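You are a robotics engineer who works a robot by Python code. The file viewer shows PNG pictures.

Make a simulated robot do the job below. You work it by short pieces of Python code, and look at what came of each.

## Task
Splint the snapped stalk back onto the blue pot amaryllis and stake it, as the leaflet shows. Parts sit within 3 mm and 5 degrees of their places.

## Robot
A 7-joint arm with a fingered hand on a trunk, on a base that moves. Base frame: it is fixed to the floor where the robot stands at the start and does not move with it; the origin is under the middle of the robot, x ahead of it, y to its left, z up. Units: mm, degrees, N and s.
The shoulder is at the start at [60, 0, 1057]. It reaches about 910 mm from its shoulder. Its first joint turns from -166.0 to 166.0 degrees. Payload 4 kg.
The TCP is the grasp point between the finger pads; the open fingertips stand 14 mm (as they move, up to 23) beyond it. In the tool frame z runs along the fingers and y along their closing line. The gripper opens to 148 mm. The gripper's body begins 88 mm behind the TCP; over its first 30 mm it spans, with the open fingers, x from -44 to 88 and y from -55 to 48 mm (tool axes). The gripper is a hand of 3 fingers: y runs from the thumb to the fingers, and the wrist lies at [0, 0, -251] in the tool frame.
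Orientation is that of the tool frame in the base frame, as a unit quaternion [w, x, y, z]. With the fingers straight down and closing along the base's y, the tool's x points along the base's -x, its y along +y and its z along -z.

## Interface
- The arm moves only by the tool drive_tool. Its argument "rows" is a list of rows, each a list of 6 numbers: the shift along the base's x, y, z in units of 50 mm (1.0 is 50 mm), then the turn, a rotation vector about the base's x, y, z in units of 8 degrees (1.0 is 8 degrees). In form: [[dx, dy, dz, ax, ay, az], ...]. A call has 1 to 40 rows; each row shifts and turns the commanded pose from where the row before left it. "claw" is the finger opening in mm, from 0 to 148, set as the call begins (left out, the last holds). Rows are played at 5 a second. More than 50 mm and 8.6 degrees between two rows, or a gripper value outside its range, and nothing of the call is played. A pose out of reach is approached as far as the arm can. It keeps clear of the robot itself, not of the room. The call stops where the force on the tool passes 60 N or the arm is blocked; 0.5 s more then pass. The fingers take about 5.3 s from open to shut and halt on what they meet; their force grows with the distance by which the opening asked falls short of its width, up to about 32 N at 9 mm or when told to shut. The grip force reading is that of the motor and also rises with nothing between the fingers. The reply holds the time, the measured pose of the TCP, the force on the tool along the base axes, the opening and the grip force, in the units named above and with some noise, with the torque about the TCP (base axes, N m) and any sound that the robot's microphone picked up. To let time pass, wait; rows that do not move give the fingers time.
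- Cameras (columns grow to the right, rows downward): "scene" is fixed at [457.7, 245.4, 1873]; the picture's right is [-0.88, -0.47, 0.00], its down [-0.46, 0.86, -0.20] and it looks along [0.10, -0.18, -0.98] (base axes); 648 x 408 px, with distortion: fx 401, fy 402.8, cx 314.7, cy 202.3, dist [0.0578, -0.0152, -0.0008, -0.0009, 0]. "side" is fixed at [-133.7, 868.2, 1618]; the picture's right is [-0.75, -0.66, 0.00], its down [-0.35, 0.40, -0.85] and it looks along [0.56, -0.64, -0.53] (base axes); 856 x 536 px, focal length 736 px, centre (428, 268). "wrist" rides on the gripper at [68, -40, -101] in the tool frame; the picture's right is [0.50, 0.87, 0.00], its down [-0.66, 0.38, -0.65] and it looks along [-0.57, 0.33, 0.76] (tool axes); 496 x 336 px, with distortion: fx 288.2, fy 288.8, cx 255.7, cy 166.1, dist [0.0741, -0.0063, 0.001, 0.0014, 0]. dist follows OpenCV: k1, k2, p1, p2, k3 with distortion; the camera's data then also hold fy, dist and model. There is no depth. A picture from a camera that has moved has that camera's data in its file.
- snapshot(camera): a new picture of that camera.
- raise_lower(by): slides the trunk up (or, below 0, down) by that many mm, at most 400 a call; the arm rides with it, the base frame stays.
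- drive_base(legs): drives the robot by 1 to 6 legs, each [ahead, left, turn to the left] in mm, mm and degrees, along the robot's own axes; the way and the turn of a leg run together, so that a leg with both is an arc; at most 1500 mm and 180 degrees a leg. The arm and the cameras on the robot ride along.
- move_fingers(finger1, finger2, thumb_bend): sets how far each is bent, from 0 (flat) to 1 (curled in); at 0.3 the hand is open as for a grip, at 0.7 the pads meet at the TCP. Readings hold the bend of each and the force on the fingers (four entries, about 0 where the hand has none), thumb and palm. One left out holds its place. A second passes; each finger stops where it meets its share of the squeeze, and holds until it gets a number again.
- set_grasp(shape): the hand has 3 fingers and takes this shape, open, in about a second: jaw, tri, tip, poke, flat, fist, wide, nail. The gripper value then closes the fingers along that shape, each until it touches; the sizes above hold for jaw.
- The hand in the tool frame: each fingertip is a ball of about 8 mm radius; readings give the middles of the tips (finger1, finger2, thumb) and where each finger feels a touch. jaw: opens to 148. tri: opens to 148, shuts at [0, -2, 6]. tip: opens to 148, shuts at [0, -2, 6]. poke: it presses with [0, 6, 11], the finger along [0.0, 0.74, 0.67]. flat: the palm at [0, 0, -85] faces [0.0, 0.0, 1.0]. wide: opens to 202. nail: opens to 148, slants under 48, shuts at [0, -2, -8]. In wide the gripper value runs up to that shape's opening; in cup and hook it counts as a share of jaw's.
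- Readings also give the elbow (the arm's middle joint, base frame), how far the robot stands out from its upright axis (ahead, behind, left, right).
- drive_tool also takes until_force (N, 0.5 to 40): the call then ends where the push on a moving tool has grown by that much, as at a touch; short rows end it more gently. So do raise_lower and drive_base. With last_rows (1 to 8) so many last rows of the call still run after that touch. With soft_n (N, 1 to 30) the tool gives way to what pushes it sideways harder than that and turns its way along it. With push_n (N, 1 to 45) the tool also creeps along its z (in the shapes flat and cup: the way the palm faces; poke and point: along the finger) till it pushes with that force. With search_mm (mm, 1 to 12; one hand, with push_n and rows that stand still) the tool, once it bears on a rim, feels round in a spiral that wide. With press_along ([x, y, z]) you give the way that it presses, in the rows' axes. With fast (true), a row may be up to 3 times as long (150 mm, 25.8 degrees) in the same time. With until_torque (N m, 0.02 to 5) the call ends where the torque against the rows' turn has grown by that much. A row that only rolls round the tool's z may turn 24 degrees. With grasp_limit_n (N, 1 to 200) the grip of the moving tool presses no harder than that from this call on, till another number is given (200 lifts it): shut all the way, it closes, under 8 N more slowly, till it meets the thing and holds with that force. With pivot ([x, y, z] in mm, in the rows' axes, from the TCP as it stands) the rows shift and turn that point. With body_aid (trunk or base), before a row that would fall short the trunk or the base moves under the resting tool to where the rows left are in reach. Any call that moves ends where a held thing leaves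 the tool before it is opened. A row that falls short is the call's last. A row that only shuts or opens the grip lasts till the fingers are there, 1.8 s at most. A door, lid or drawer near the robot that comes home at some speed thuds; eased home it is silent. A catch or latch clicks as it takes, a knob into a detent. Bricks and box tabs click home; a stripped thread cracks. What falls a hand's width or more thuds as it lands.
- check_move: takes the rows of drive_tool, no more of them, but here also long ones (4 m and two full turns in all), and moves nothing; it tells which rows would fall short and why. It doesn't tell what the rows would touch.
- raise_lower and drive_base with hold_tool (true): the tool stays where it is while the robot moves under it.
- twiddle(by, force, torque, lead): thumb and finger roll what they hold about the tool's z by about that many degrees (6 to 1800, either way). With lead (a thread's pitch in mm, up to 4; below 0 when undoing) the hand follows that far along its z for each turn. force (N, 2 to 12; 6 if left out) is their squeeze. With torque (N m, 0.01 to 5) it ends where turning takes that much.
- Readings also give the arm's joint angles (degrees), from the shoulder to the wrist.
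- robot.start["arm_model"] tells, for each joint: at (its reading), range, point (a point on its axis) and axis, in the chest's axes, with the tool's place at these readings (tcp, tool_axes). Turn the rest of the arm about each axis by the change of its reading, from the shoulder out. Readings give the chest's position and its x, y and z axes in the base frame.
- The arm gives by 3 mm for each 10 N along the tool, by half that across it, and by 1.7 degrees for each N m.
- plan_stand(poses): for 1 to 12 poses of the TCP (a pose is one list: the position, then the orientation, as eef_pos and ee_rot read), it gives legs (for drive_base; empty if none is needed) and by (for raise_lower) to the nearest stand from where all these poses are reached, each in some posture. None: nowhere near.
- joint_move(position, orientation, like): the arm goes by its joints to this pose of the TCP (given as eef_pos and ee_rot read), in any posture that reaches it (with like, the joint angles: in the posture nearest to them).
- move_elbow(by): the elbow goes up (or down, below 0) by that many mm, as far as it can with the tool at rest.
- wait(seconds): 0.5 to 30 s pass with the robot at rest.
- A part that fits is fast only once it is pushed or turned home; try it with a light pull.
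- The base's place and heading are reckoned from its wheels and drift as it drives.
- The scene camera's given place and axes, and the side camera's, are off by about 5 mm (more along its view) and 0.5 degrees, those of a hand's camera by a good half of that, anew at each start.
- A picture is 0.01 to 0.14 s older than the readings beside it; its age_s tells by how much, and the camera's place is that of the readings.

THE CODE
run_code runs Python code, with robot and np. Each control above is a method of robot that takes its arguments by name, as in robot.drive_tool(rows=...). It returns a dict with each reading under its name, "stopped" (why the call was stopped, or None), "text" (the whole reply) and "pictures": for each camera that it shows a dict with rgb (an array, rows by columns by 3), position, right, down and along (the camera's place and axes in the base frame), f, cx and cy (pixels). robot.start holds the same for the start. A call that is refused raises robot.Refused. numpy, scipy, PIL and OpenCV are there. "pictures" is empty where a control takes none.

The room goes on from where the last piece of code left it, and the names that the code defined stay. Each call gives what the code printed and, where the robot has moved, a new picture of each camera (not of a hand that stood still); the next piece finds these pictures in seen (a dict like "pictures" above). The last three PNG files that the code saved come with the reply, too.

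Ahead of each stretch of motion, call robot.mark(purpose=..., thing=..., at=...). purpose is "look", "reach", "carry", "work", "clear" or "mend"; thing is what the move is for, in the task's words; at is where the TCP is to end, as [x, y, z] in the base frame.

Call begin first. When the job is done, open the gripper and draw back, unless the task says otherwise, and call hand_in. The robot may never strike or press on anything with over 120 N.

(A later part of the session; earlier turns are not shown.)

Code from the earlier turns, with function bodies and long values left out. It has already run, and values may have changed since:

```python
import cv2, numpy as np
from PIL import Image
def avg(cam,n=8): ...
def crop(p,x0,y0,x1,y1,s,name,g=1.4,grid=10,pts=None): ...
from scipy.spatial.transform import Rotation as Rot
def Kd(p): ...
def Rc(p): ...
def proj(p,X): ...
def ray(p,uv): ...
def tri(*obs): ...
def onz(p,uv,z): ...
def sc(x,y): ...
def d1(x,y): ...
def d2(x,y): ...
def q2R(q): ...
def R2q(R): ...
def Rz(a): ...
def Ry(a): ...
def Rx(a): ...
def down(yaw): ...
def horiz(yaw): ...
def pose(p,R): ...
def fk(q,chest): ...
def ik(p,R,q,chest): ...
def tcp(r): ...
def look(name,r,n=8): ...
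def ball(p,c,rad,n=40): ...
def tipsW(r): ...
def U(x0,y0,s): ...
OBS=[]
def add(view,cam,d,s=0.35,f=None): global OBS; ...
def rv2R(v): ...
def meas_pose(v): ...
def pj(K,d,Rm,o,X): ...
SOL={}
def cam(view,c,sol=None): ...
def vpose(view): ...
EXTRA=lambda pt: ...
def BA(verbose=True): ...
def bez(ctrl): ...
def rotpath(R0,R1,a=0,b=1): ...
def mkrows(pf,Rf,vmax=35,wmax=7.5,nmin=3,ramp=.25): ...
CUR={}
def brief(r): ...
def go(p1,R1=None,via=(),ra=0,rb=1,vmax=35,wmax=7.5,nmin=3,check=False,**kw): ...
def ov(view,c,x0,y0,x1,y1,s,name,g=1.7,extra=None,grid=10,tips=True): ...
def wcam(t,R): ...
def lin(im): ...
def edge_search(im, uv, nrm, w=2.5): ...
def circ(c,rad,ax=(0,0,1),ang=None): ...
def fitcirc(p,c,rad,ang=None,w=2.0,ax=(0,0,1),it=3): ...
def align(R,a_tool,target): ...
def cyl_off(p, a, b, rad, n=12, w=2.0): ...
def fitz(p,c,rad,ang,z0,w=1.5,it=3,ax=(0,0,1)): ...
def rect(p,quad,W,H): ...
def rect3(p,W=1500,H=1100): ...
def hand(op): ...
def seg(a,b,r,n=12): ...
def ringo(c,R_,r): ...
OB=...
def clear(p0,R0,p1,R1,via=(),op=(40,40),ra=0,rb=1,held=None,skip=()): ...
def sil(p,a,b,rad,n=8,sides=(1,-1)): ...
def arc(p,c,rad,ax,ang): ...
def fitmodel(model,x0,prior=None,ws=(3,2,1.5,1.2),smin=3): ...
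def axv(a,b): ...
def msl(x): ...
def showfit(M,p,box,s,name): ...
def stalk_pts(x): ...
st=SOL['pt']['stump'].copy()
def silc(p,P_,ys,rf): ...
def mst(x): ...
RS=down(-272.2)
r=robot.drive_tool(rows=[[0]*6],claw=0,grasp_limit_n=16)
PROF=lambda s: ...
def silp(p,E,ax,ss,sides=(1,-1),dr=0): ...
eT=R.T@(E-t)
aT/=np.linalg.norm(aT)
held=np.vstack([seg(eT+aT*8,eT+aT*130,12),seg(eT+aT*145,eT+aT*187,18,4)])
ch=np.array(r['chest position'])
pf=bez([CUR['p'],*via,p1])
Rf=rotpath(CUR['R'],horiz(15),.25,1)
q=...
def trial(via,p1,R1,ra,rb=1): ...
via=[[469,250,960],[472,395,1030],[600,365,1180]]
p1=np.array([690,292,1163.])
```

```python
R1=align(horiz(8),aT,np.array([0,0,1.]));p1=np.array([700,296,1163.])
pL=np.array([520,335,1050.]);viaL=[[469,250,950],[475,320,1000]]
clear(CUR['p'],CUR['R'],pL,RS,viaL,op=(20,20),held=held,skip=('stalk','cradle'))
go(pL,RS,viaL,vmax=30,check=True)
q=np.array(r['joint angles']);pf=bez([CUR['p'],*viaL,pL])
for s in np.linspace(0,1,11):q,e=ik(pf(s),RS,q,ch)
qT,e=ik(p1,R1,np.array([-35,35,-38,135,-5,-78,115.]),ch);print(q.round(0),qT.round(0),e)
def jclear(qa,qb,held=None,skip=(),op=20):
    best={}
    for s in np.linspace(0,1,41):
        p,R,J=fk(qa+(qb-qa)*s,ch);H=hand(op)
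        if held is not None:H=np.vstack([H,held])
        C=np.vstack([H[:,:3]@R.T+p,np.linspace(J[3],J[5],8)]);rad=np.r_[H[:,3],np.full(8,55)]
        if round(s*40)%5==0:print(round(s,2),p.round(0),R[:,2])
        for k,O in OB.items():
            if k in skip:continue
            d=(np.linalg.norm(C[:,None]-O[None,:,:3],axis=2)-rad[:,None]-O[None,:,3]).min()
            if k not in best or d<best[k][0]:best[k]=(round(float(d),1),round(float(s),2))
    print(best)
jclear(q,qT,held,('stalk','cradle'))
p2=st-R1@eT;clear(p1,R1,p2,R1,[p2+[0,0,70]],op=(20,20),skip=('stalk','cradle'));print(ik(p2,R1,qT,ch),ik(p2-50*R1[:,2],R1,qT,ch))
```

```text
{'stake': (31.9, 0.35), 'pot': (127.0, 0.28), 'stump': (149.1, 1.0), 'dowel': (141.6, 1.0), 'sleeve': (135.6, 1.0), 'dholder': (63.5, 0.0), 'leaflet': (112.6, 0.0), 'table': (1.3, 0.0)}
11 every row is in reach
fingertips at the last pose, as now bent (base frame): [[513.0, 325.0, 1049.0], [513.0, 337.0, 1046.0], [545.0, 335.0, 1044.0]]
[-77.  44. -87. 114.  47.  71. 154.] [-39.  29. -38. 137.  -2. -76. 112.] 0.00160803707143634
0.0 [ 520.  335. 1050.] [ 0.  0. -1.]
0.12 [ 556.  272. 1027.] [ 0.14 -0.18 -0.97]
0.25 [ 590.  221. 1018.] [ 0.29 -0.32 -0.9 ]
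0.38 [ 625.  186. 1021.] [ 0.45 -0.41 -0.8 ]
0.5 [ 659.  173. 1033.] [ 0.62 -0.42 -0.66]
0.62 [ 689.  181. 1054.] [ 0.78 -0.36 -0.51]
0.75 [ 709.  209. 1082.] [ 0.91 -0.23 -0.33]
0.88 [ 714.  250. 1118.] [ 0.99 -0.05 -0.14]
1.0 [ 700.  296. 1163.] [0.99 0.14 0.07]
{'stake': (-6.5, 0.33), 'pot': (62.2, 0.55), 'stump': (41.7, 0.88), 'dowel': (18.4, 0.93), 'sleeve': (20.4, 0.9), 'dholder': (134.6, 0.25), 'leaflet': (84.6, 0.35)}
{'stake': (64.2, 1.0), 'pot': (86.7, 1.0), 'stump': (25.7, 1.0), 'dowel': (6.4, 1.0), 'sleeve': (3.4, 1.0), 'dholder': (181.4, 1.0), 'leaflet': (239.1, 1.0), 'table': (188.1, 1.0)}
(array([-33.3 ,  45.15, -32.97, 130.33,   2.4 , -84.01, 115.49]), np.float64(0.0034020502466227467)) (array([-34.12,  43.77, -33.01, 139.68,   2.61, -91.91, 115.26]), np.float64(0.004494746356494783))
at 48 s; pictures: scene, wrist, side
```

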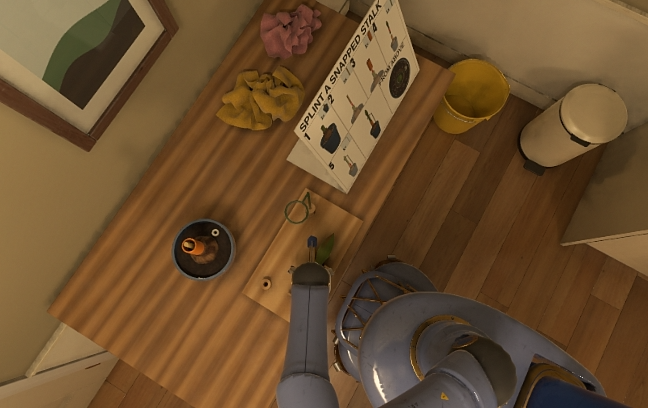

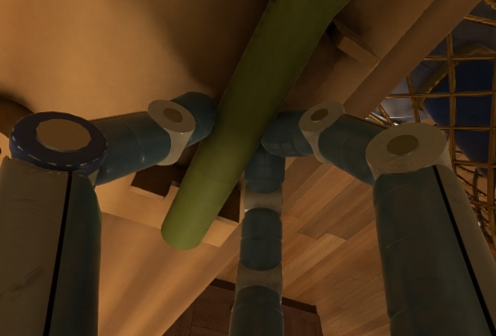

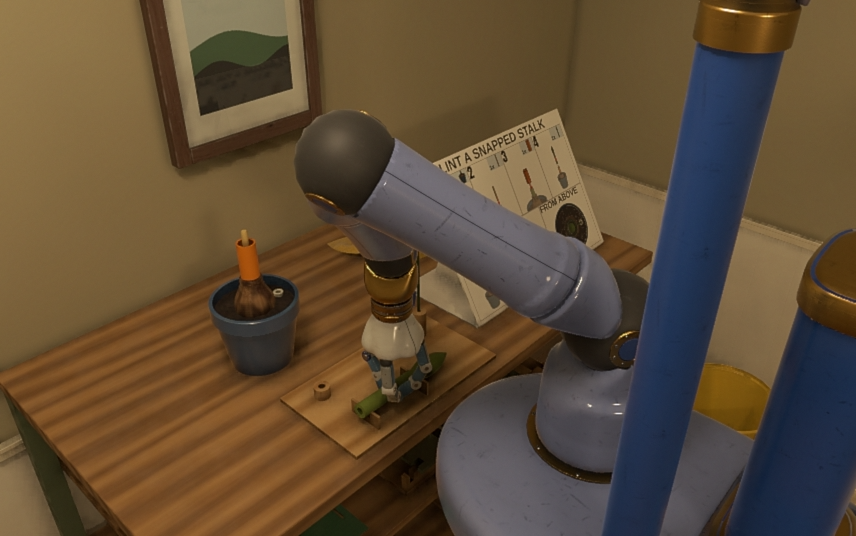

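```python
p1=np.array([706,297,1185.])
qT,e=ik(p1,R1,np.array([-35,35,-38,135,-5,-78,115.]),ch)
for fr,pL in ((.3,[560,320,1175]),(.45,[590,305,1180]),(.55,[610,295,1185])):
    pL=np.array(pL,float);RL=rotpath(RS,R1)(fr);viaL=[[469,250,960],[470,370,1010],[510,350,1160]]
    clear(CUR['p'],CUR['R'],pL,RL,viaL,op=(20,20),ra=.35,held=held,skip=('stalk','cradle'))
    go(pL,RL,viaL,vmax=30,ra=.35,check=True)
    q=np.array(r['joint angles']);pf=bez([CUR['p'],*viaL,pL]);Rf=rotpath(RS,RL,.35,1)
    for s in np.linspace(0,1,15):q,e=ik(pf(s),Rf(s),q,ch)
    print(q.round(0),qT.round(0));jclear(q,qT,held,('stalk','cradle'))
```

```text
{'stake': (36.7, 0.22), 'pot': (127.0, 0.17), 'stump': (161.1, 0.27), 'dowel': (175.7, 1.0), 'sleeve': (169.0, 0.45), 'dholder': (63.5, 0.0), 'leaflet': (112.6, 0.0), 'table': (1.3, 0.0)}
17 every row is in reach
fingertips at the last pose, as now bent (base frame): [[558.0, 308.0, 1176.0], [555.0, 317.0, 1168.0], [584.0, 328.0, 1178.0]]
[-100.   46. -110.  115.   38.   56.  141.] [-40.  25. -39. 136.  -4. -71. 110.]
0.0 [ 560.  320. 1175.] [ 0.45 -0.25 -0.86]
0.12 [ 600.  267. 1153.] [ 0.51 -0.37 -0.78]
0.25 [ 634.  227. 1135.] [ 0.58 -0.43 -0.69]
0.38 [ 663.  203. 1123.] [ 0.67 -0.44 -0.59]
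0.5 [ 688.  196. 1116.] [ 0.77 -0.4  -0.49]
0.62 [ 708.  206. 1116.] [ 0.87 -0.31 -0.39]
0.75 [ 719.  229. 1126.] [ 0.95 -0.17 -0.26]
0.88 [ 720.  261. 1149.] [ 0.99 -0.02 -0.11]
1.0 [ 706.  297. 1185.] [0.99 0.14 0.07]
{'stake': (61.0, 0.48), 'pot': (110.2, 0.62), 'stump': (57.9, 0.83), 'dowel': (28.6, 0.88), 'sleeve': (34.8, 0.85), 'dholder': (232.1, 0.4), 'leaflet': (175.0, 0.45)}
{'stake': (36.7, 0.22), 'pot': (127.0, 0.17), 'stump': (161.0, 0.28), 'dowel': (158.5, 1.0), 'sleeve': (164.7, 1.0), 'dholder': (63.5, 0.0), 'leaflet': (112.6, 0.0), 'table': (1.3, 0.0)}
18 every row is in reach
fingertips at the last pose, as now bent (base frame): [[590.0, 293.0, 1183.0], [588.0, 300.0, 1173.0], [611.0, 318.0, 1186.0]]
[-105.   46. -110.  123.   41.   34.  128.] [-40.  25. -39. 136.  -4. -71. 110.]
0.0 [ 590.  305. 1180.] [ 0.66 -0.29 -0.69]
0.12 [ 620.  261. 1162.] [ 0.69 -0.38 -0.62]
0.25 [ 645.  230. 1148.] [ 0.73 -0.43 -0.54]
0.38 [ 668.  213. 1136.] [ 0.78 -0.42 -0.46]
0.5 [ 688.  210. 1128.] [ 0.85 -0.36 -0.39]
0.62 [ 704.  220. 1127.] [ 0.91 -0.27 -0.3 ]
0.75 [ 714.  240. 1135.] [ 0.97 -0.14 -0.2 ]
0.88 [ 715.  268. 1154.] [ 1.   -0.   -0.08]
1.0 [ 706.  297. 1185.] [0.99 0.14 0.07]
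{'stake': (67.8, 0.45), 'pot': (117.6, 0.62), 'stump': (60.2, 0.8), 'dowel': (29.9, 0.88), 'sleeve': (36.6, 0.83), 'dholder': (239.5, 0.45), 'leaflet': (195.4, 0.45)}
{'stake': (36.6, 0.22), 'pot': (127.0, 0.17), 'stump': (160.9, 0.28), 'dowel': (145.1, 1.0), 'sleeve': (147.3, 1.0), 'dholder': (63.5, 0.0), 'leaflet': (112.6, 0.0), 'table': (1.3, 0.0)}
19 every row is in reach
fingertips at the last pose, as now bent (base frame): [[611.0, 283.0, 1190.0], [609.0, 289.0, 1179.0], [628.0, 311.0, 1192.0]]
[-109.   39. -107.  129.   42.   14.  118.] [-40.  25. -39. 136.  -4. -71. 110.]
0.0 [ 610.  295. 1185.] [ 0.78 -0.27 -0.56]
0.12 [ 633.  264. 1173.] [ 0.8  -0.34 -0.49]
0.25 [ 654.  243. 1163.] [ 0.83 -0.37 -0.42]
0.38 [ 673.  232. 1154.] [ 0.87 -0.35 -0.35]
0.5 [ 689.  232. 1148.] [ 0.91 -0.29 -0.29]
0.62 [ 702.  240. 1146.] [ 0.95 -0.21 -0.22]
0.75 [ 710.  255. 1151.] [ 0.98 -0.1  -0.14]
0.88 [ 711.  275. 1163.] [ 1.    0.02 -0.05]
1.0 [ 706.  297. 1185.] [0.99 0.14 0.07]
{'stake': (86.9, 0.45), 'pot': (134.6, 0.62), 'stump': (67.3, 0.78), 'dowel': (34.0, 0.85), 'sleeve': (43.1, 0.8), 'dholder': (252.2, 0.45), 'leaflet': (216.3, 0.55)}
at 48 s; pictures: scene, wrist, side
```

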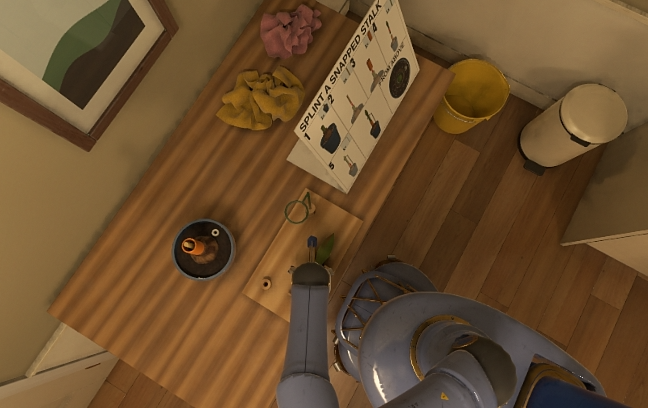

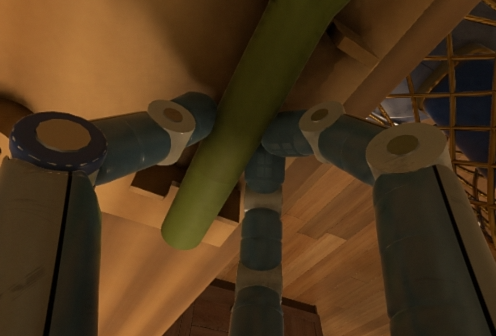

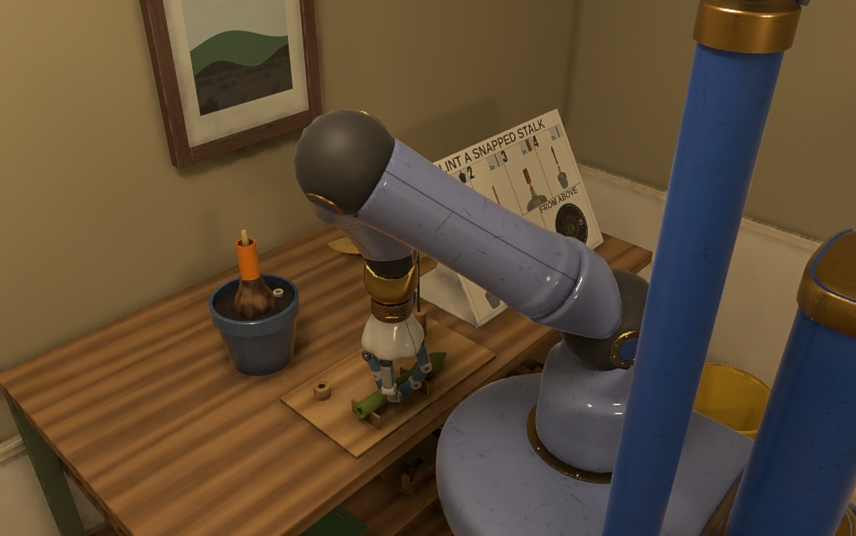

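```python
robot.mark(purpose='carry',thing='snapped stalk',at=[727,298,1140])
r=go([469,247.5,885],RS,vmax=10)
v=look('v18',r)
t,R=vpose('v18');w=cam('v18','wrist')
ov('v18','wrist',0,0,496,336,2,'a.png',grid=20,extra=silp(w,t+R@eT,R@aT,range(0,120,6))[1])
ov('v18','side',330,300,460,440,7,'b.png')
```

```text
stopped: None
   clock: 48.9
   eef_pos: [469.0, 247.9, 884.3]
   ee_rot: [-0.001, -0.693, 0.721, 0.0]
   contact_force: [-0.7, -0.1, 0.2]
   ft_torque: [0.02, 0.0, 0.03]
   grip_width: 23.0
   grip_force: 16.3
   shape: jaw
   bend: [0.7, 0.72, 0.61]
   finger forces: [8.2, 17.1, 0.0, 0.0, 18.2, 0.1]
   fingertips: [[11.4, 5.7, 0.9], [-1.5, 6.0, 4.3], [0.5, -25.1, 6.5]]
   touch: [[7.3, 3.2, 2.7], [0.4, 2.0, 4.3], [-0.3, -19.9, 6.6]]
   joint angles: [-55.2, 48.1, -62.8, 133.8, 69.5, 44.8, 123.0]
   elbow: [321.1, 434.8, 1354.8]
   joints allow a turn about the tool's z of: [50.0, -360.0]
   trunk travel left (down, up): [-578.0, 12.0]
   chest position: [82.8, 238.6, 1142.9]
at 49 s; pictures: scene, wrist, side, a.png, b.png
```

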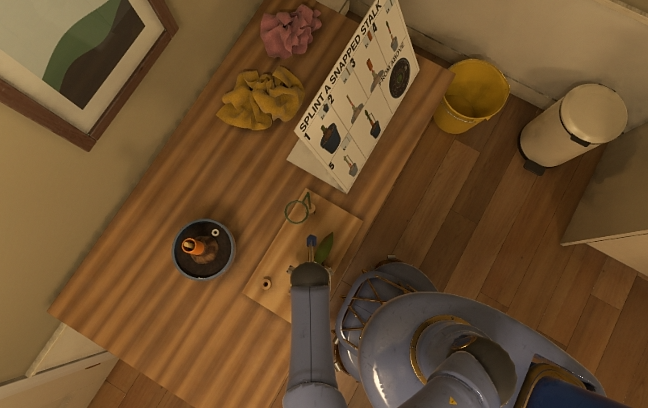

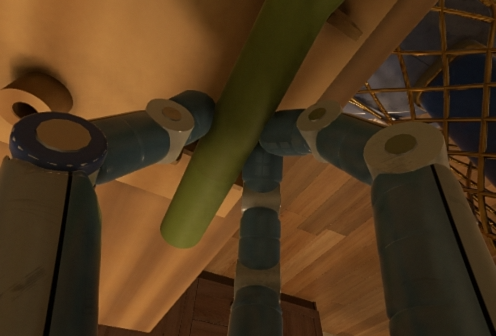

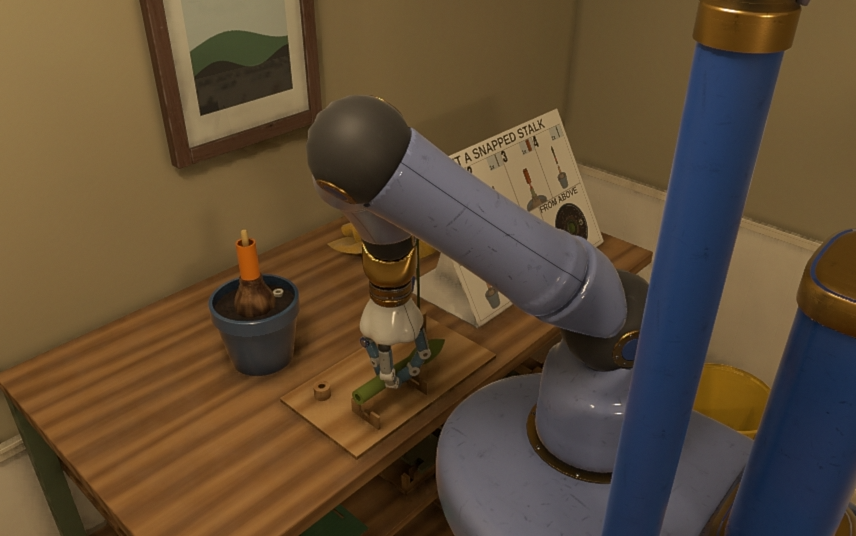

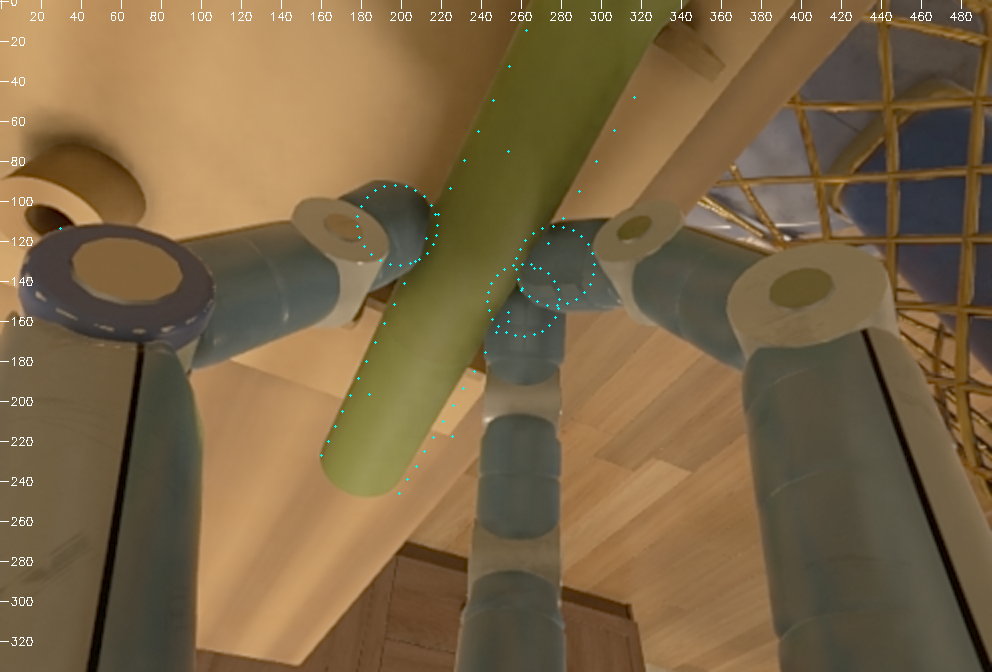

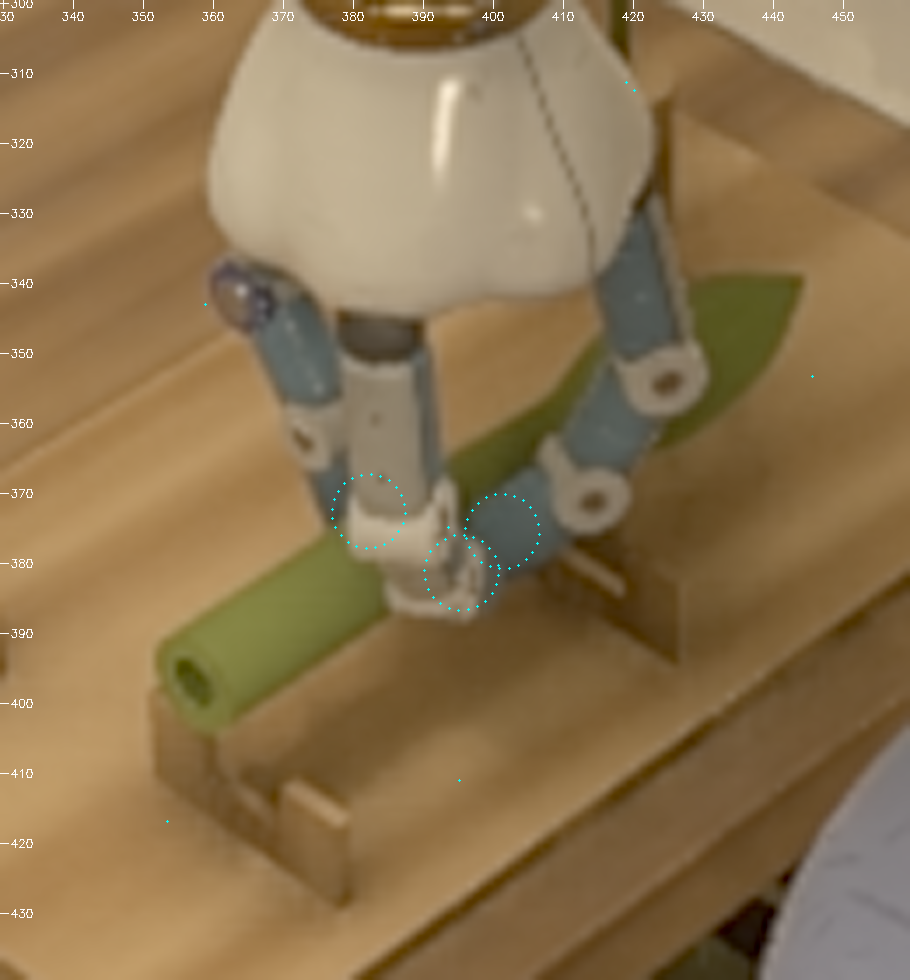

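```python
pL=np.array([605,298,1185.]);RL=rotpath(RS,R1)(.5);viaL=[[469,255,960],[470,370,1010],[510,350,1160]]
clear(CUR['p'],CUR['R'],pL,RL,viaL,op=(20,20),ra=.35,held=held,skip=('stalk','cradle'))
robot.mark(purpose='carry',thing='snapped stalk',at=[727,298,1140])
r=go(pL,RL,viaL,vmax=28,ra=.35)
v=look('v19',r,3)
ch=np.array(r['chest position']);q=np.array(r['joint angles']);print(fk(q,ch)[0])
jclear(q,qT,held,('stalk','cradle'))
```

```text
{'stake': (34.2, 0.17), 'pot': (128.5, 0.13), 'stump': (162.0, 0.27), 'dowel': (151.2, 1.0), 'sleeve': (154.4, 1.0), 'dholder': (74.9, 0.0), 'leaflet': (117.2, 0.0), 'table': (28.9, 0.0)}
stopped: None
   clock: 52.9
   eef_pos: [603.7, 299.4, 1184.9]
   ee_rot: [-0.042, 0.806, -0.407, 0.428]
   contact_force: [0.3, 0.9, 0.8]
   ft_torque: [0.02, 0.02, -0.05]
   grip_width: 23.0
   grip_force: 15.8
   shape: jaw
   bend: [0.7, 0.72, 0.61]
   finger forces: [9.6, 15.2, 0.0, 0.1, 19.5, 0.1]
   fingertips: [[10.1, 4.6, 1.3], [-2.7, 5.2, 3.4], [0.0, -26.1, 6.5]]
   touch: [[8.2, 0.6, 1.3], [-1.3, 1.0, 4.5], [-0.1, -21.0, 5.9]]
   joint angles: [-106.4, 42.2, -108.1, 125.5, 39.4, 23.9, 124.9]
   elbow: [114.2, 457.9, 1400.0]
   joints allow a turn about the tool's z of: [70.0, -360.0]
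   trunk travel left (down, up): [-578.0, 12.0]
   chest position: [82.8, 238.6, 1143.3]
[ 604.06  297.89 1185.08]
0.0 [ 604.  298. 1185.] [ 0.72 -0.28 -0.63]
0.12 [ 630.  262. 1170.] [ 0.75 -0.36 -0.56]
0.25 [ 654.  237. 1157.] [ 0.78 -0.39 -0.48]
0.38 [ 674.  224. 1147.] [ 0.83 -0.38 -0.41]
0.5 [ 691.  223. 1140.] [ 0.89 -0.32 -0.34]
0.62 [ 705.  232. 1138.] [ 0.94 -0.23 -0.26]
0.75 [ 713.  249. 1144.] [ 0.98 -0.12 -0.17]
0.88 [ 714.  272. 1159.] [ 1.    0.01 -0.06]
1.0 [ 706.  297. 1185.] [0.99 0.14 0.07]
{'stake': (80.8, 0.45), 'pot': (127.3, 0.62), 'stump': (63.6, 0.78), 'dowel': (31.7, 0.85), 'sleeve': (39.6, 0.8), 'dholder': (247.7, 0.48), 'leaflet': (209.4, 0.5)}
at 53 s; pictures: scene, wrist, side
```

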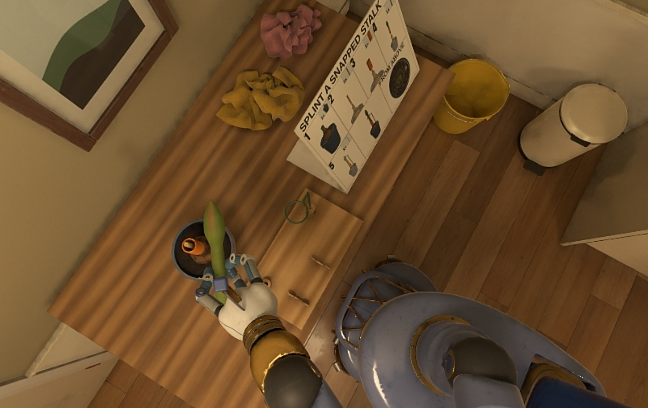

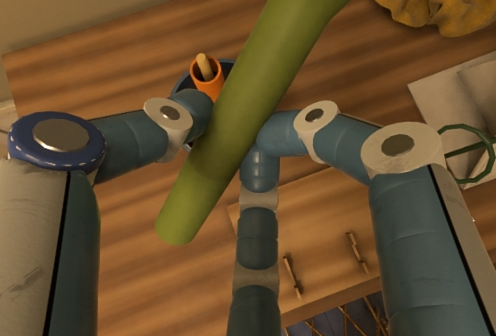

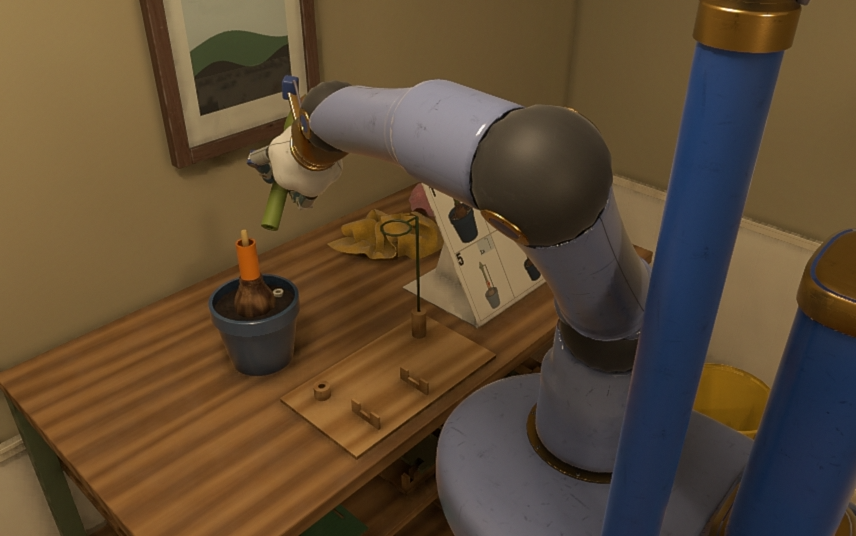

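```python
robot.mark(purpose='carry',thing='snapped stalk',at=[706,297,1185])
r=robot.joint_move(position=list(map(float,p1)),orientation=R2q(R1),like=list(map(float,qT)));brief(r)
v=look('v20',r)
t,R=vpose('v20');CUR['p'],CUR['R']=t.copy(),R.copy();w=cam('v20','wrist');sd=cam('v20','side')
OBS=[o for o in OBS];print(t)
ov('v20','wrist',0,0,496,336,3,'a.png',grid=20,extra=silp(w,t+R@eT,R@aT,range(0,120,6))[1])
ov('v20','side',200,60,300,290,5,'b.png',extra=silp(sd,t+R@eT,R@aT,range(0,120,6))[1])
ov('v20','scene',150,205,250,285,10,'c.png',extra=[t+R@eT,t+R@(eT+aT*203)])
```

```text
stopped: None
   clock: 55.3
   eef_pos: [705.5, 297.4, 1185.5]
   ee_rot: [-0.07, 0.68, 0.027, 0.729]
   contact_force: [-0.3, 0.1, -1.2]
   ft_torque: [-0.03, 0.0, 0.01]
   grip_width: 23.0
   grip_force: 15.8
   shape: jaw
   bend: [0.7, 0.72, 0.61]
   finger forces: [10.4, 15.6, 0.1, 0.0, 20.7, 0.1]
   fingertips: [[10.1, 4.6, 1.3], [-2.1, 5.4, 3.9], [0.0, -26.1, 6.5]]
   touch: [[7.5, 0.7, 1.6], [-0.8, 1.7, 4.2], [-0.4, -21.8, 5.9]]
   joint angles: [-36.9, 24.0, -36.0, 135.8, -3.3, -70.7, 108.4]
   elbow: [287.3, 317.1, 1435.1]
   trunk travel left (down, up): [-578.0, 12.0]
   chest position: [82.9, 238.6, 1142.9]
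[ 705.45  297.35 1185.1 ]
at 55 s; pictures: scene, wrist, side, a.png, b.png, c.png
```

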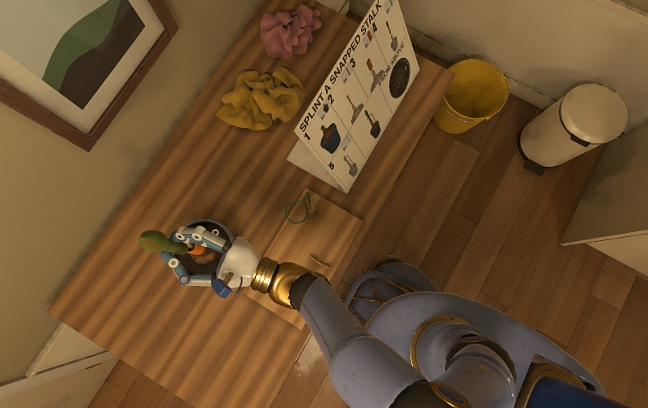

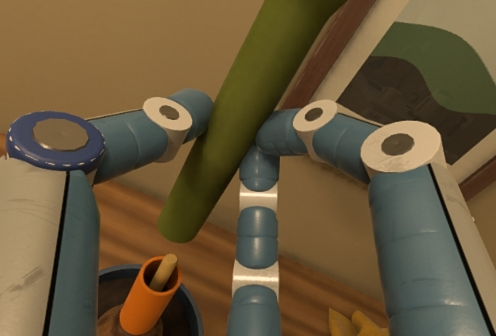

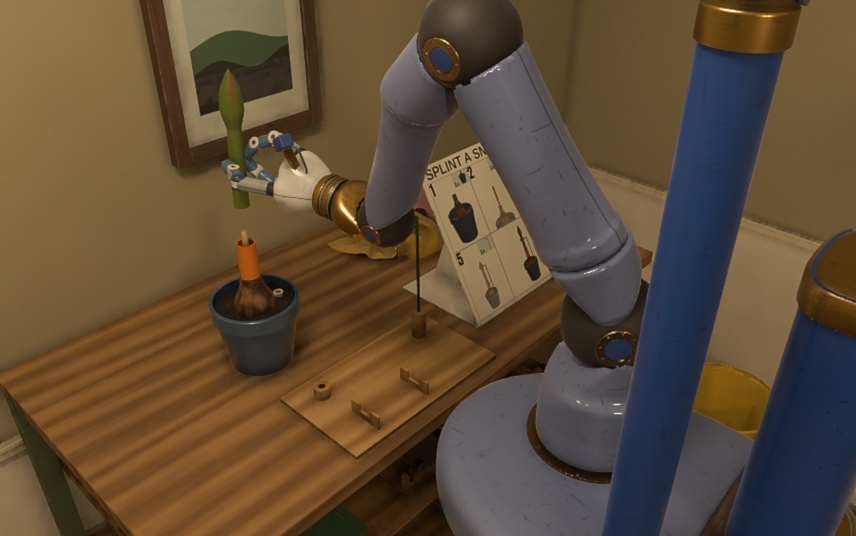

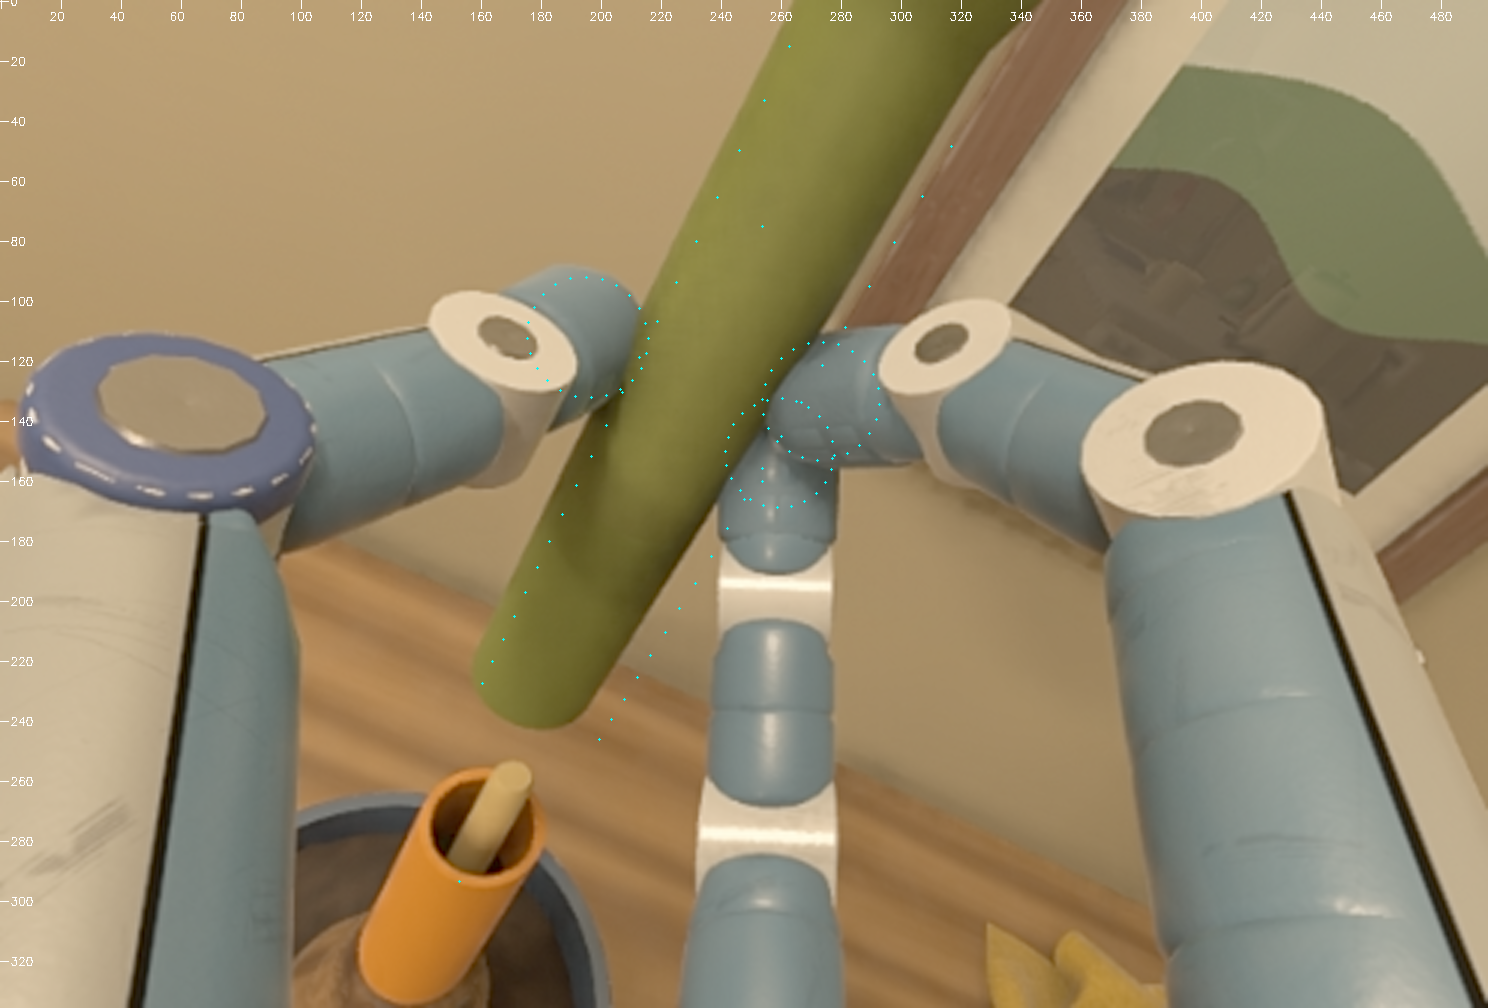

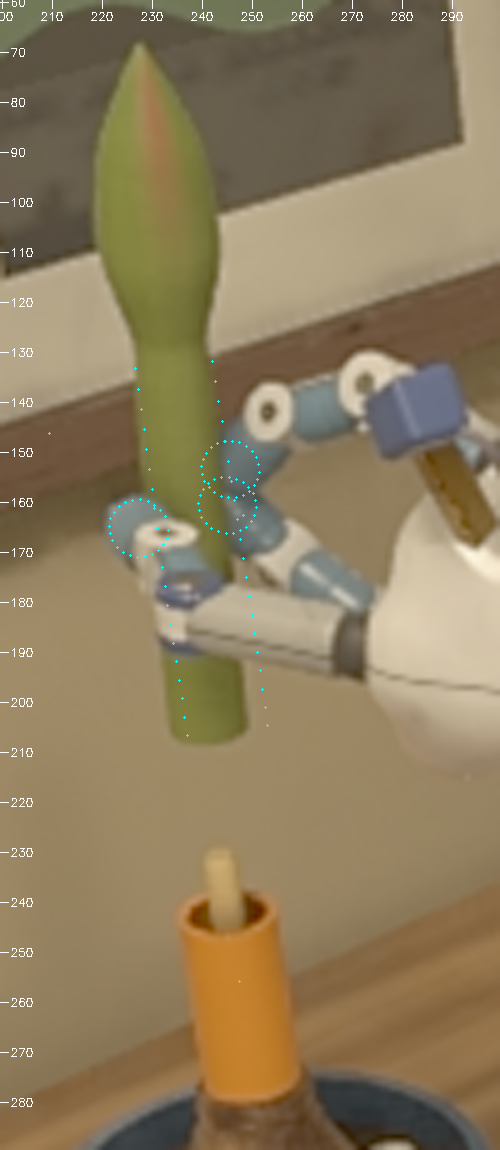

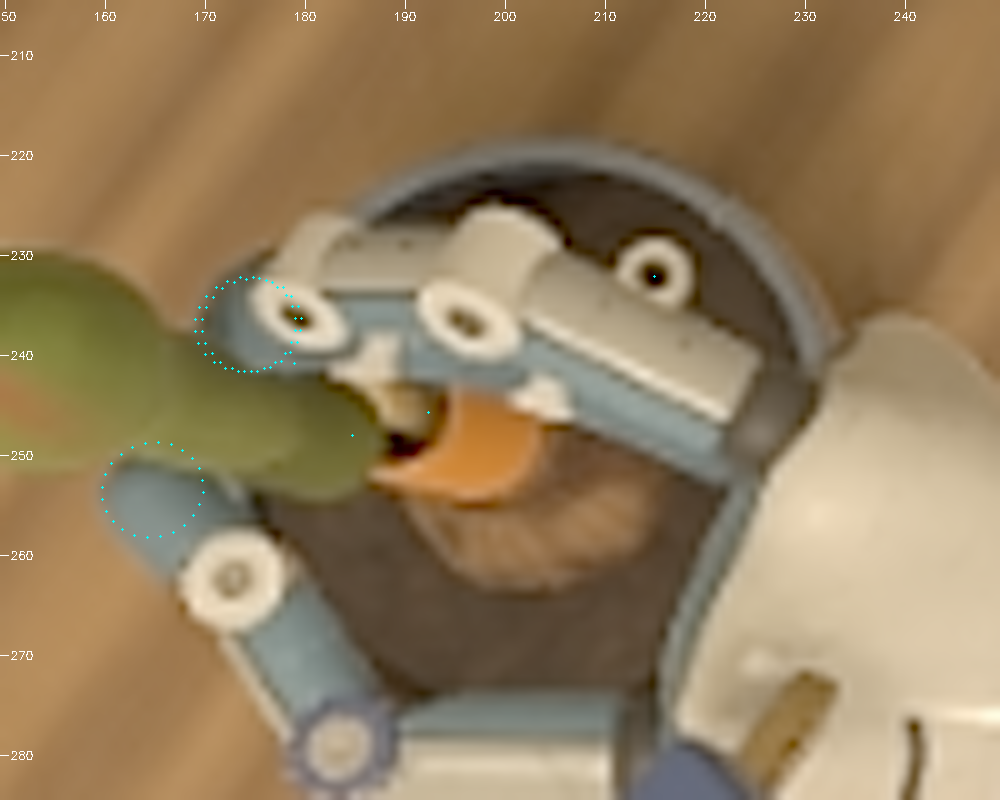

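```python
def tile(items,name,s=14,half=20,g=1.5):
    ims=[]
    for p,(u,v_) in items:
        x0=int(max(0,round(u)-half));y0=int(max(0,round(v_)-half));H,W=p['rgb'].shape[:2];x0=min(x0,W-2*half);y0=min(y0,H-2*half)
        ims.append(crop(p,x0,y0,x0+2*half,y0+2*half,s,'/tmp/_t.jpg',g=g,grid=5,pts=[(u,v_)]))
    while len(ims)%3:ims.append(np.zeros_like(ims[0]))
    Image.fromarray(np.vstack([np.hstack(ims[i:i+3]) for i in range(0,len(ims),3)])).save(name)
X=np.array([727.3,302,1062.5])
tile([(cam(*k),proj(cam(*k),X)[0]) for k in [('v15','wrist'),('v19','wrist'),('v20','wrist'),('v20','side'),('v16','scene')]]+[(cam('v20','scene'),(145,240))],'a.png',s=12)
```

```text
at 55 s; pictures: a.png
```

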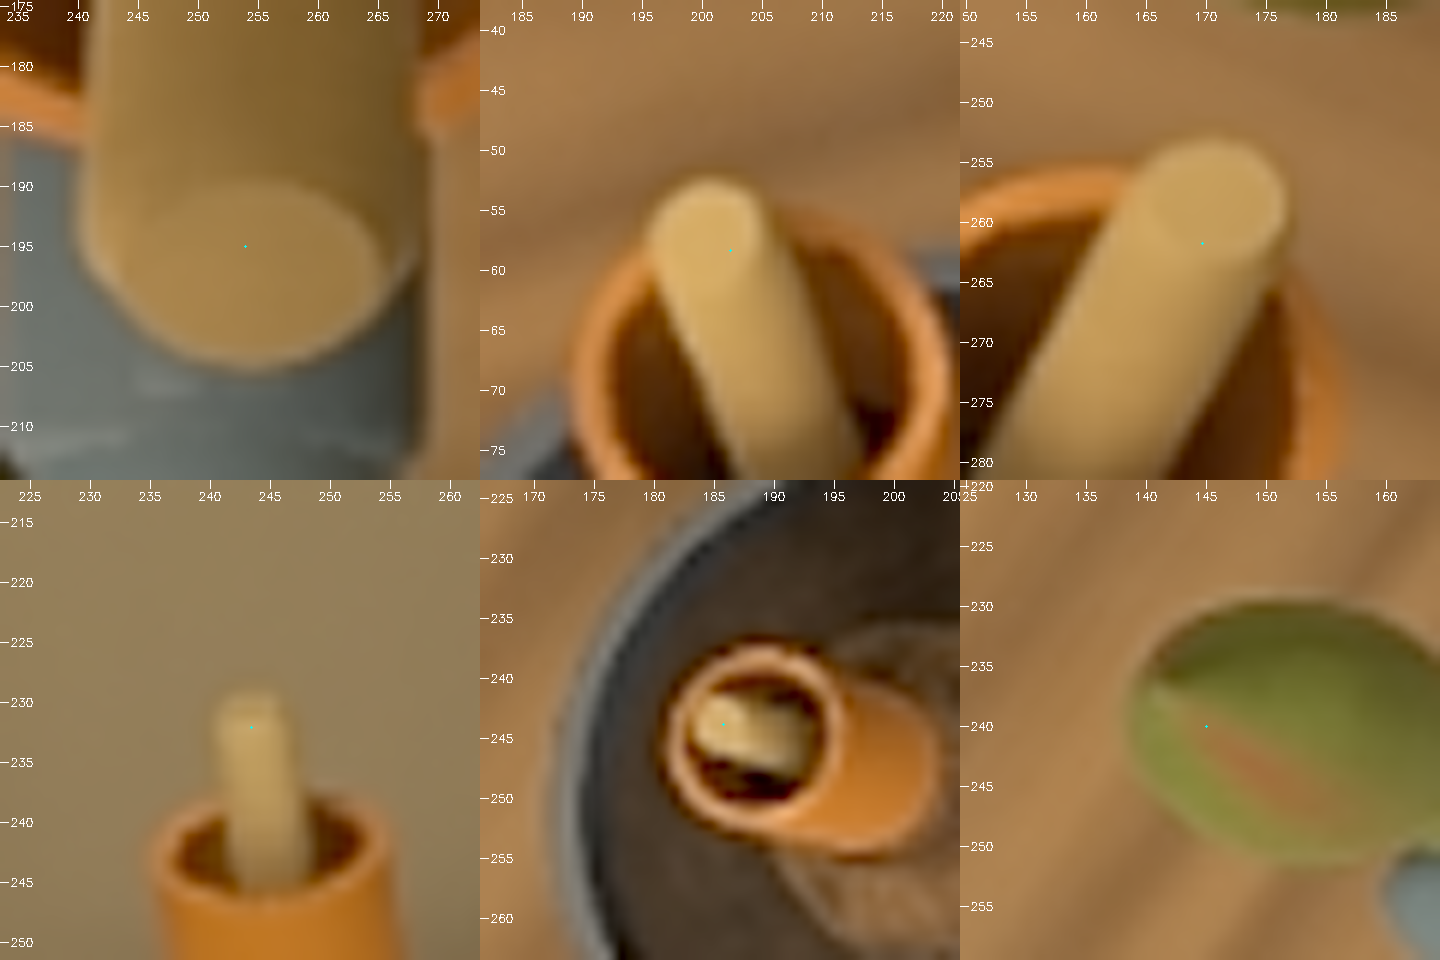

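```python
add('v15','wrist',{'dtop':(254.1,197.6)},.8);add('v19','wrist',{'dtop':(200.4,56.7)},.4);add('v20','wrist',{'dtop':(170.9,258.1)},.3)
add('v20','side',{'dtop':(243.3,230.6)},.3);add('v16','scene',{'dtop':(185.3,243.8)},.35)
X=np.array([727.3,302,1044.9])
for k,uv,ang in ((('v19','wrist'),(205,68.5),range(0,360,8)),(('v20','wrist'),(160.5,275),range(0,360,8)),(('v20','side'),(245.5,242.5),range(30,270,10)),(('v16','scene'),(188.4,244.7),range(0,360,10)),(('v15','wrist'),(253,158),range(0,360,8))):
    p=cam(*k);a=fitcirc(p,onz(p,uv,1044.9),12.4,ang=ang,w=1.5);print(k,a);add(k[0],k[1],{'srim':a[2]},.35 if k[0]!='v15' else .8)
w=cam('v15','wrist');c=fitcirc(w,SOL['pt']['socket'],8.1,w=2.2,ang=np.arange(-60,120,8));print(c)
add('v20','side',{'tip2':(227,164.8)},.7);add('v20','scene',{'tip2':(165,254.3)},1)
add('v20','wrist',{'tip2':(194,110),'tip0':(274.5,133)},1.5)
BA(False);pt=SOL['pt'];print({k:pt[k] for k in('stump','srim','dtop','socket')},SOL['he'],SOL['dp']['v20'])
t,R=vpose('v20');w=cam('v20','wrist');sd=cam('v20','side');s0=cam('v20','scene')
E=tri((w,(177.5,227)),(sd,(241,206)),(s0,(181.5,248.3)));Tp=tri((sd,(227.3,68)),(s0,(140.5,237)));print(E,Tp,np.linalg.norm(E[0]-Tp[0]))
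def mstk(x):
    E=x[:3];ax=axv(x[3],x[4])
    return [silp(w,E,ax,list(range(2,44,4))+list(range(88,116,4)),dr=x[5]),arc(w,E,11.55+x[5],ax,range(90,240,10)),silp(sd,E,ax,[3,6,9,12,15,18,108,112,116],dr=x[6]),arc(sd,E,11.55+x[6],ax,range(90,200,15)),silp(s0,E,ax,[3,10,17],sides=(-1,),dr=x[6])]
TIP=[(sd,(227.3,68)),(s0,(140.5,237))]
def pstk(x): return np.r_[x[5]/.2,x[6]/.3,np.concatenate([(proj(p,x[:3]+axv(x[3],x[4])*x[7])[0]-uv)/.7 for p,uv in TIP]),(x[7]-204)/2]
a0=(Tp[0]-E[0]);x,s,m=fitmodel(mstk,[*E[0],*np.degrees(a0[:2]/a0[2]),0,0,204],pstk);print(x,s,m);SK=x
showfit(mstk(x),w,(140,0,340,260),5,'a.png');showfit(mstk(x),sd,(210,120,270,215),10,'b.png');showfit(mstk(x),s0,(150,230,200,265),14,'c.png')
eT=R.T@(x[:3]-t);aT=R.T@axv(x[3],x[4]);print(eT,aT,eT+aT*(-eT[0]/aT[0]))
```

```text
('v19', 'wrist') (array([ 726.95,  303.56, 1044.9 ]), np.float64(12.48), array([204.86,  69.3 ]), 0.12)
('v20', 'wrist') (array([ 727.45,  303.04, 1044.9 ]), np.float64(12.4), array([160.87, 274.74]), 0.11)
('v20', 'side') (array([ 726.4 ,  302.63, 1044.9 ]), np.float64(11.75), array([245.02, 242.37]), 0.12)
('v16', 'scene') (array([ 728.65,  302.35, 1044.9 ]), np.float64(13.68), array([187.84, 244.59]), 0.27)
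('v15', 'wrist') (array([ 729.3 ,  303.69, 1044.9 ]), np.float64(12.9), array([253.39, 157.91]), 0.84)
(array([725.62, 255.36, 930.13]), np.float64(8.45), array([308.71,  92.08]), 0.08)
{'stump': array([ 727.17,  301.86, 1019.86]), 'srim': array([ 727.93,  302.73, 1043.68]), 'dtop': array([ 727.99,  302.22, 1065.07]), 'socket': array([725.84, 255.14, 930.15])} [-3.79  3.59  3.57  0.05 -0.37  0.21] [-0.2  -0.   -0.05 -0.01  0.01 -0.  ]
(array([ 712.36,  309.25, 1115.05]), [array([-0.1, -0.7]), array([0.2, 0.1]), array([ 0., -0.])]) (array([ 700.64,  305.94, 1322.36]), [array([0.4, 0.1]), array([-0.4,  0.1])]) 207.67229025452733
[ 711.69  309.43 1117.48   -3.27   -0.87   -0.17   -0.18  205.37] [0.26 0.05 0.29 0.21 0.05 0.04 0.13 0.97] 0.1033746903762241
[-68.49  -7.28   3.1 ] [ 1.   -0.05  0.01] [  0.   -10.62   4.04]
at 55 s; pictures: a.png, b.png, c.png
```

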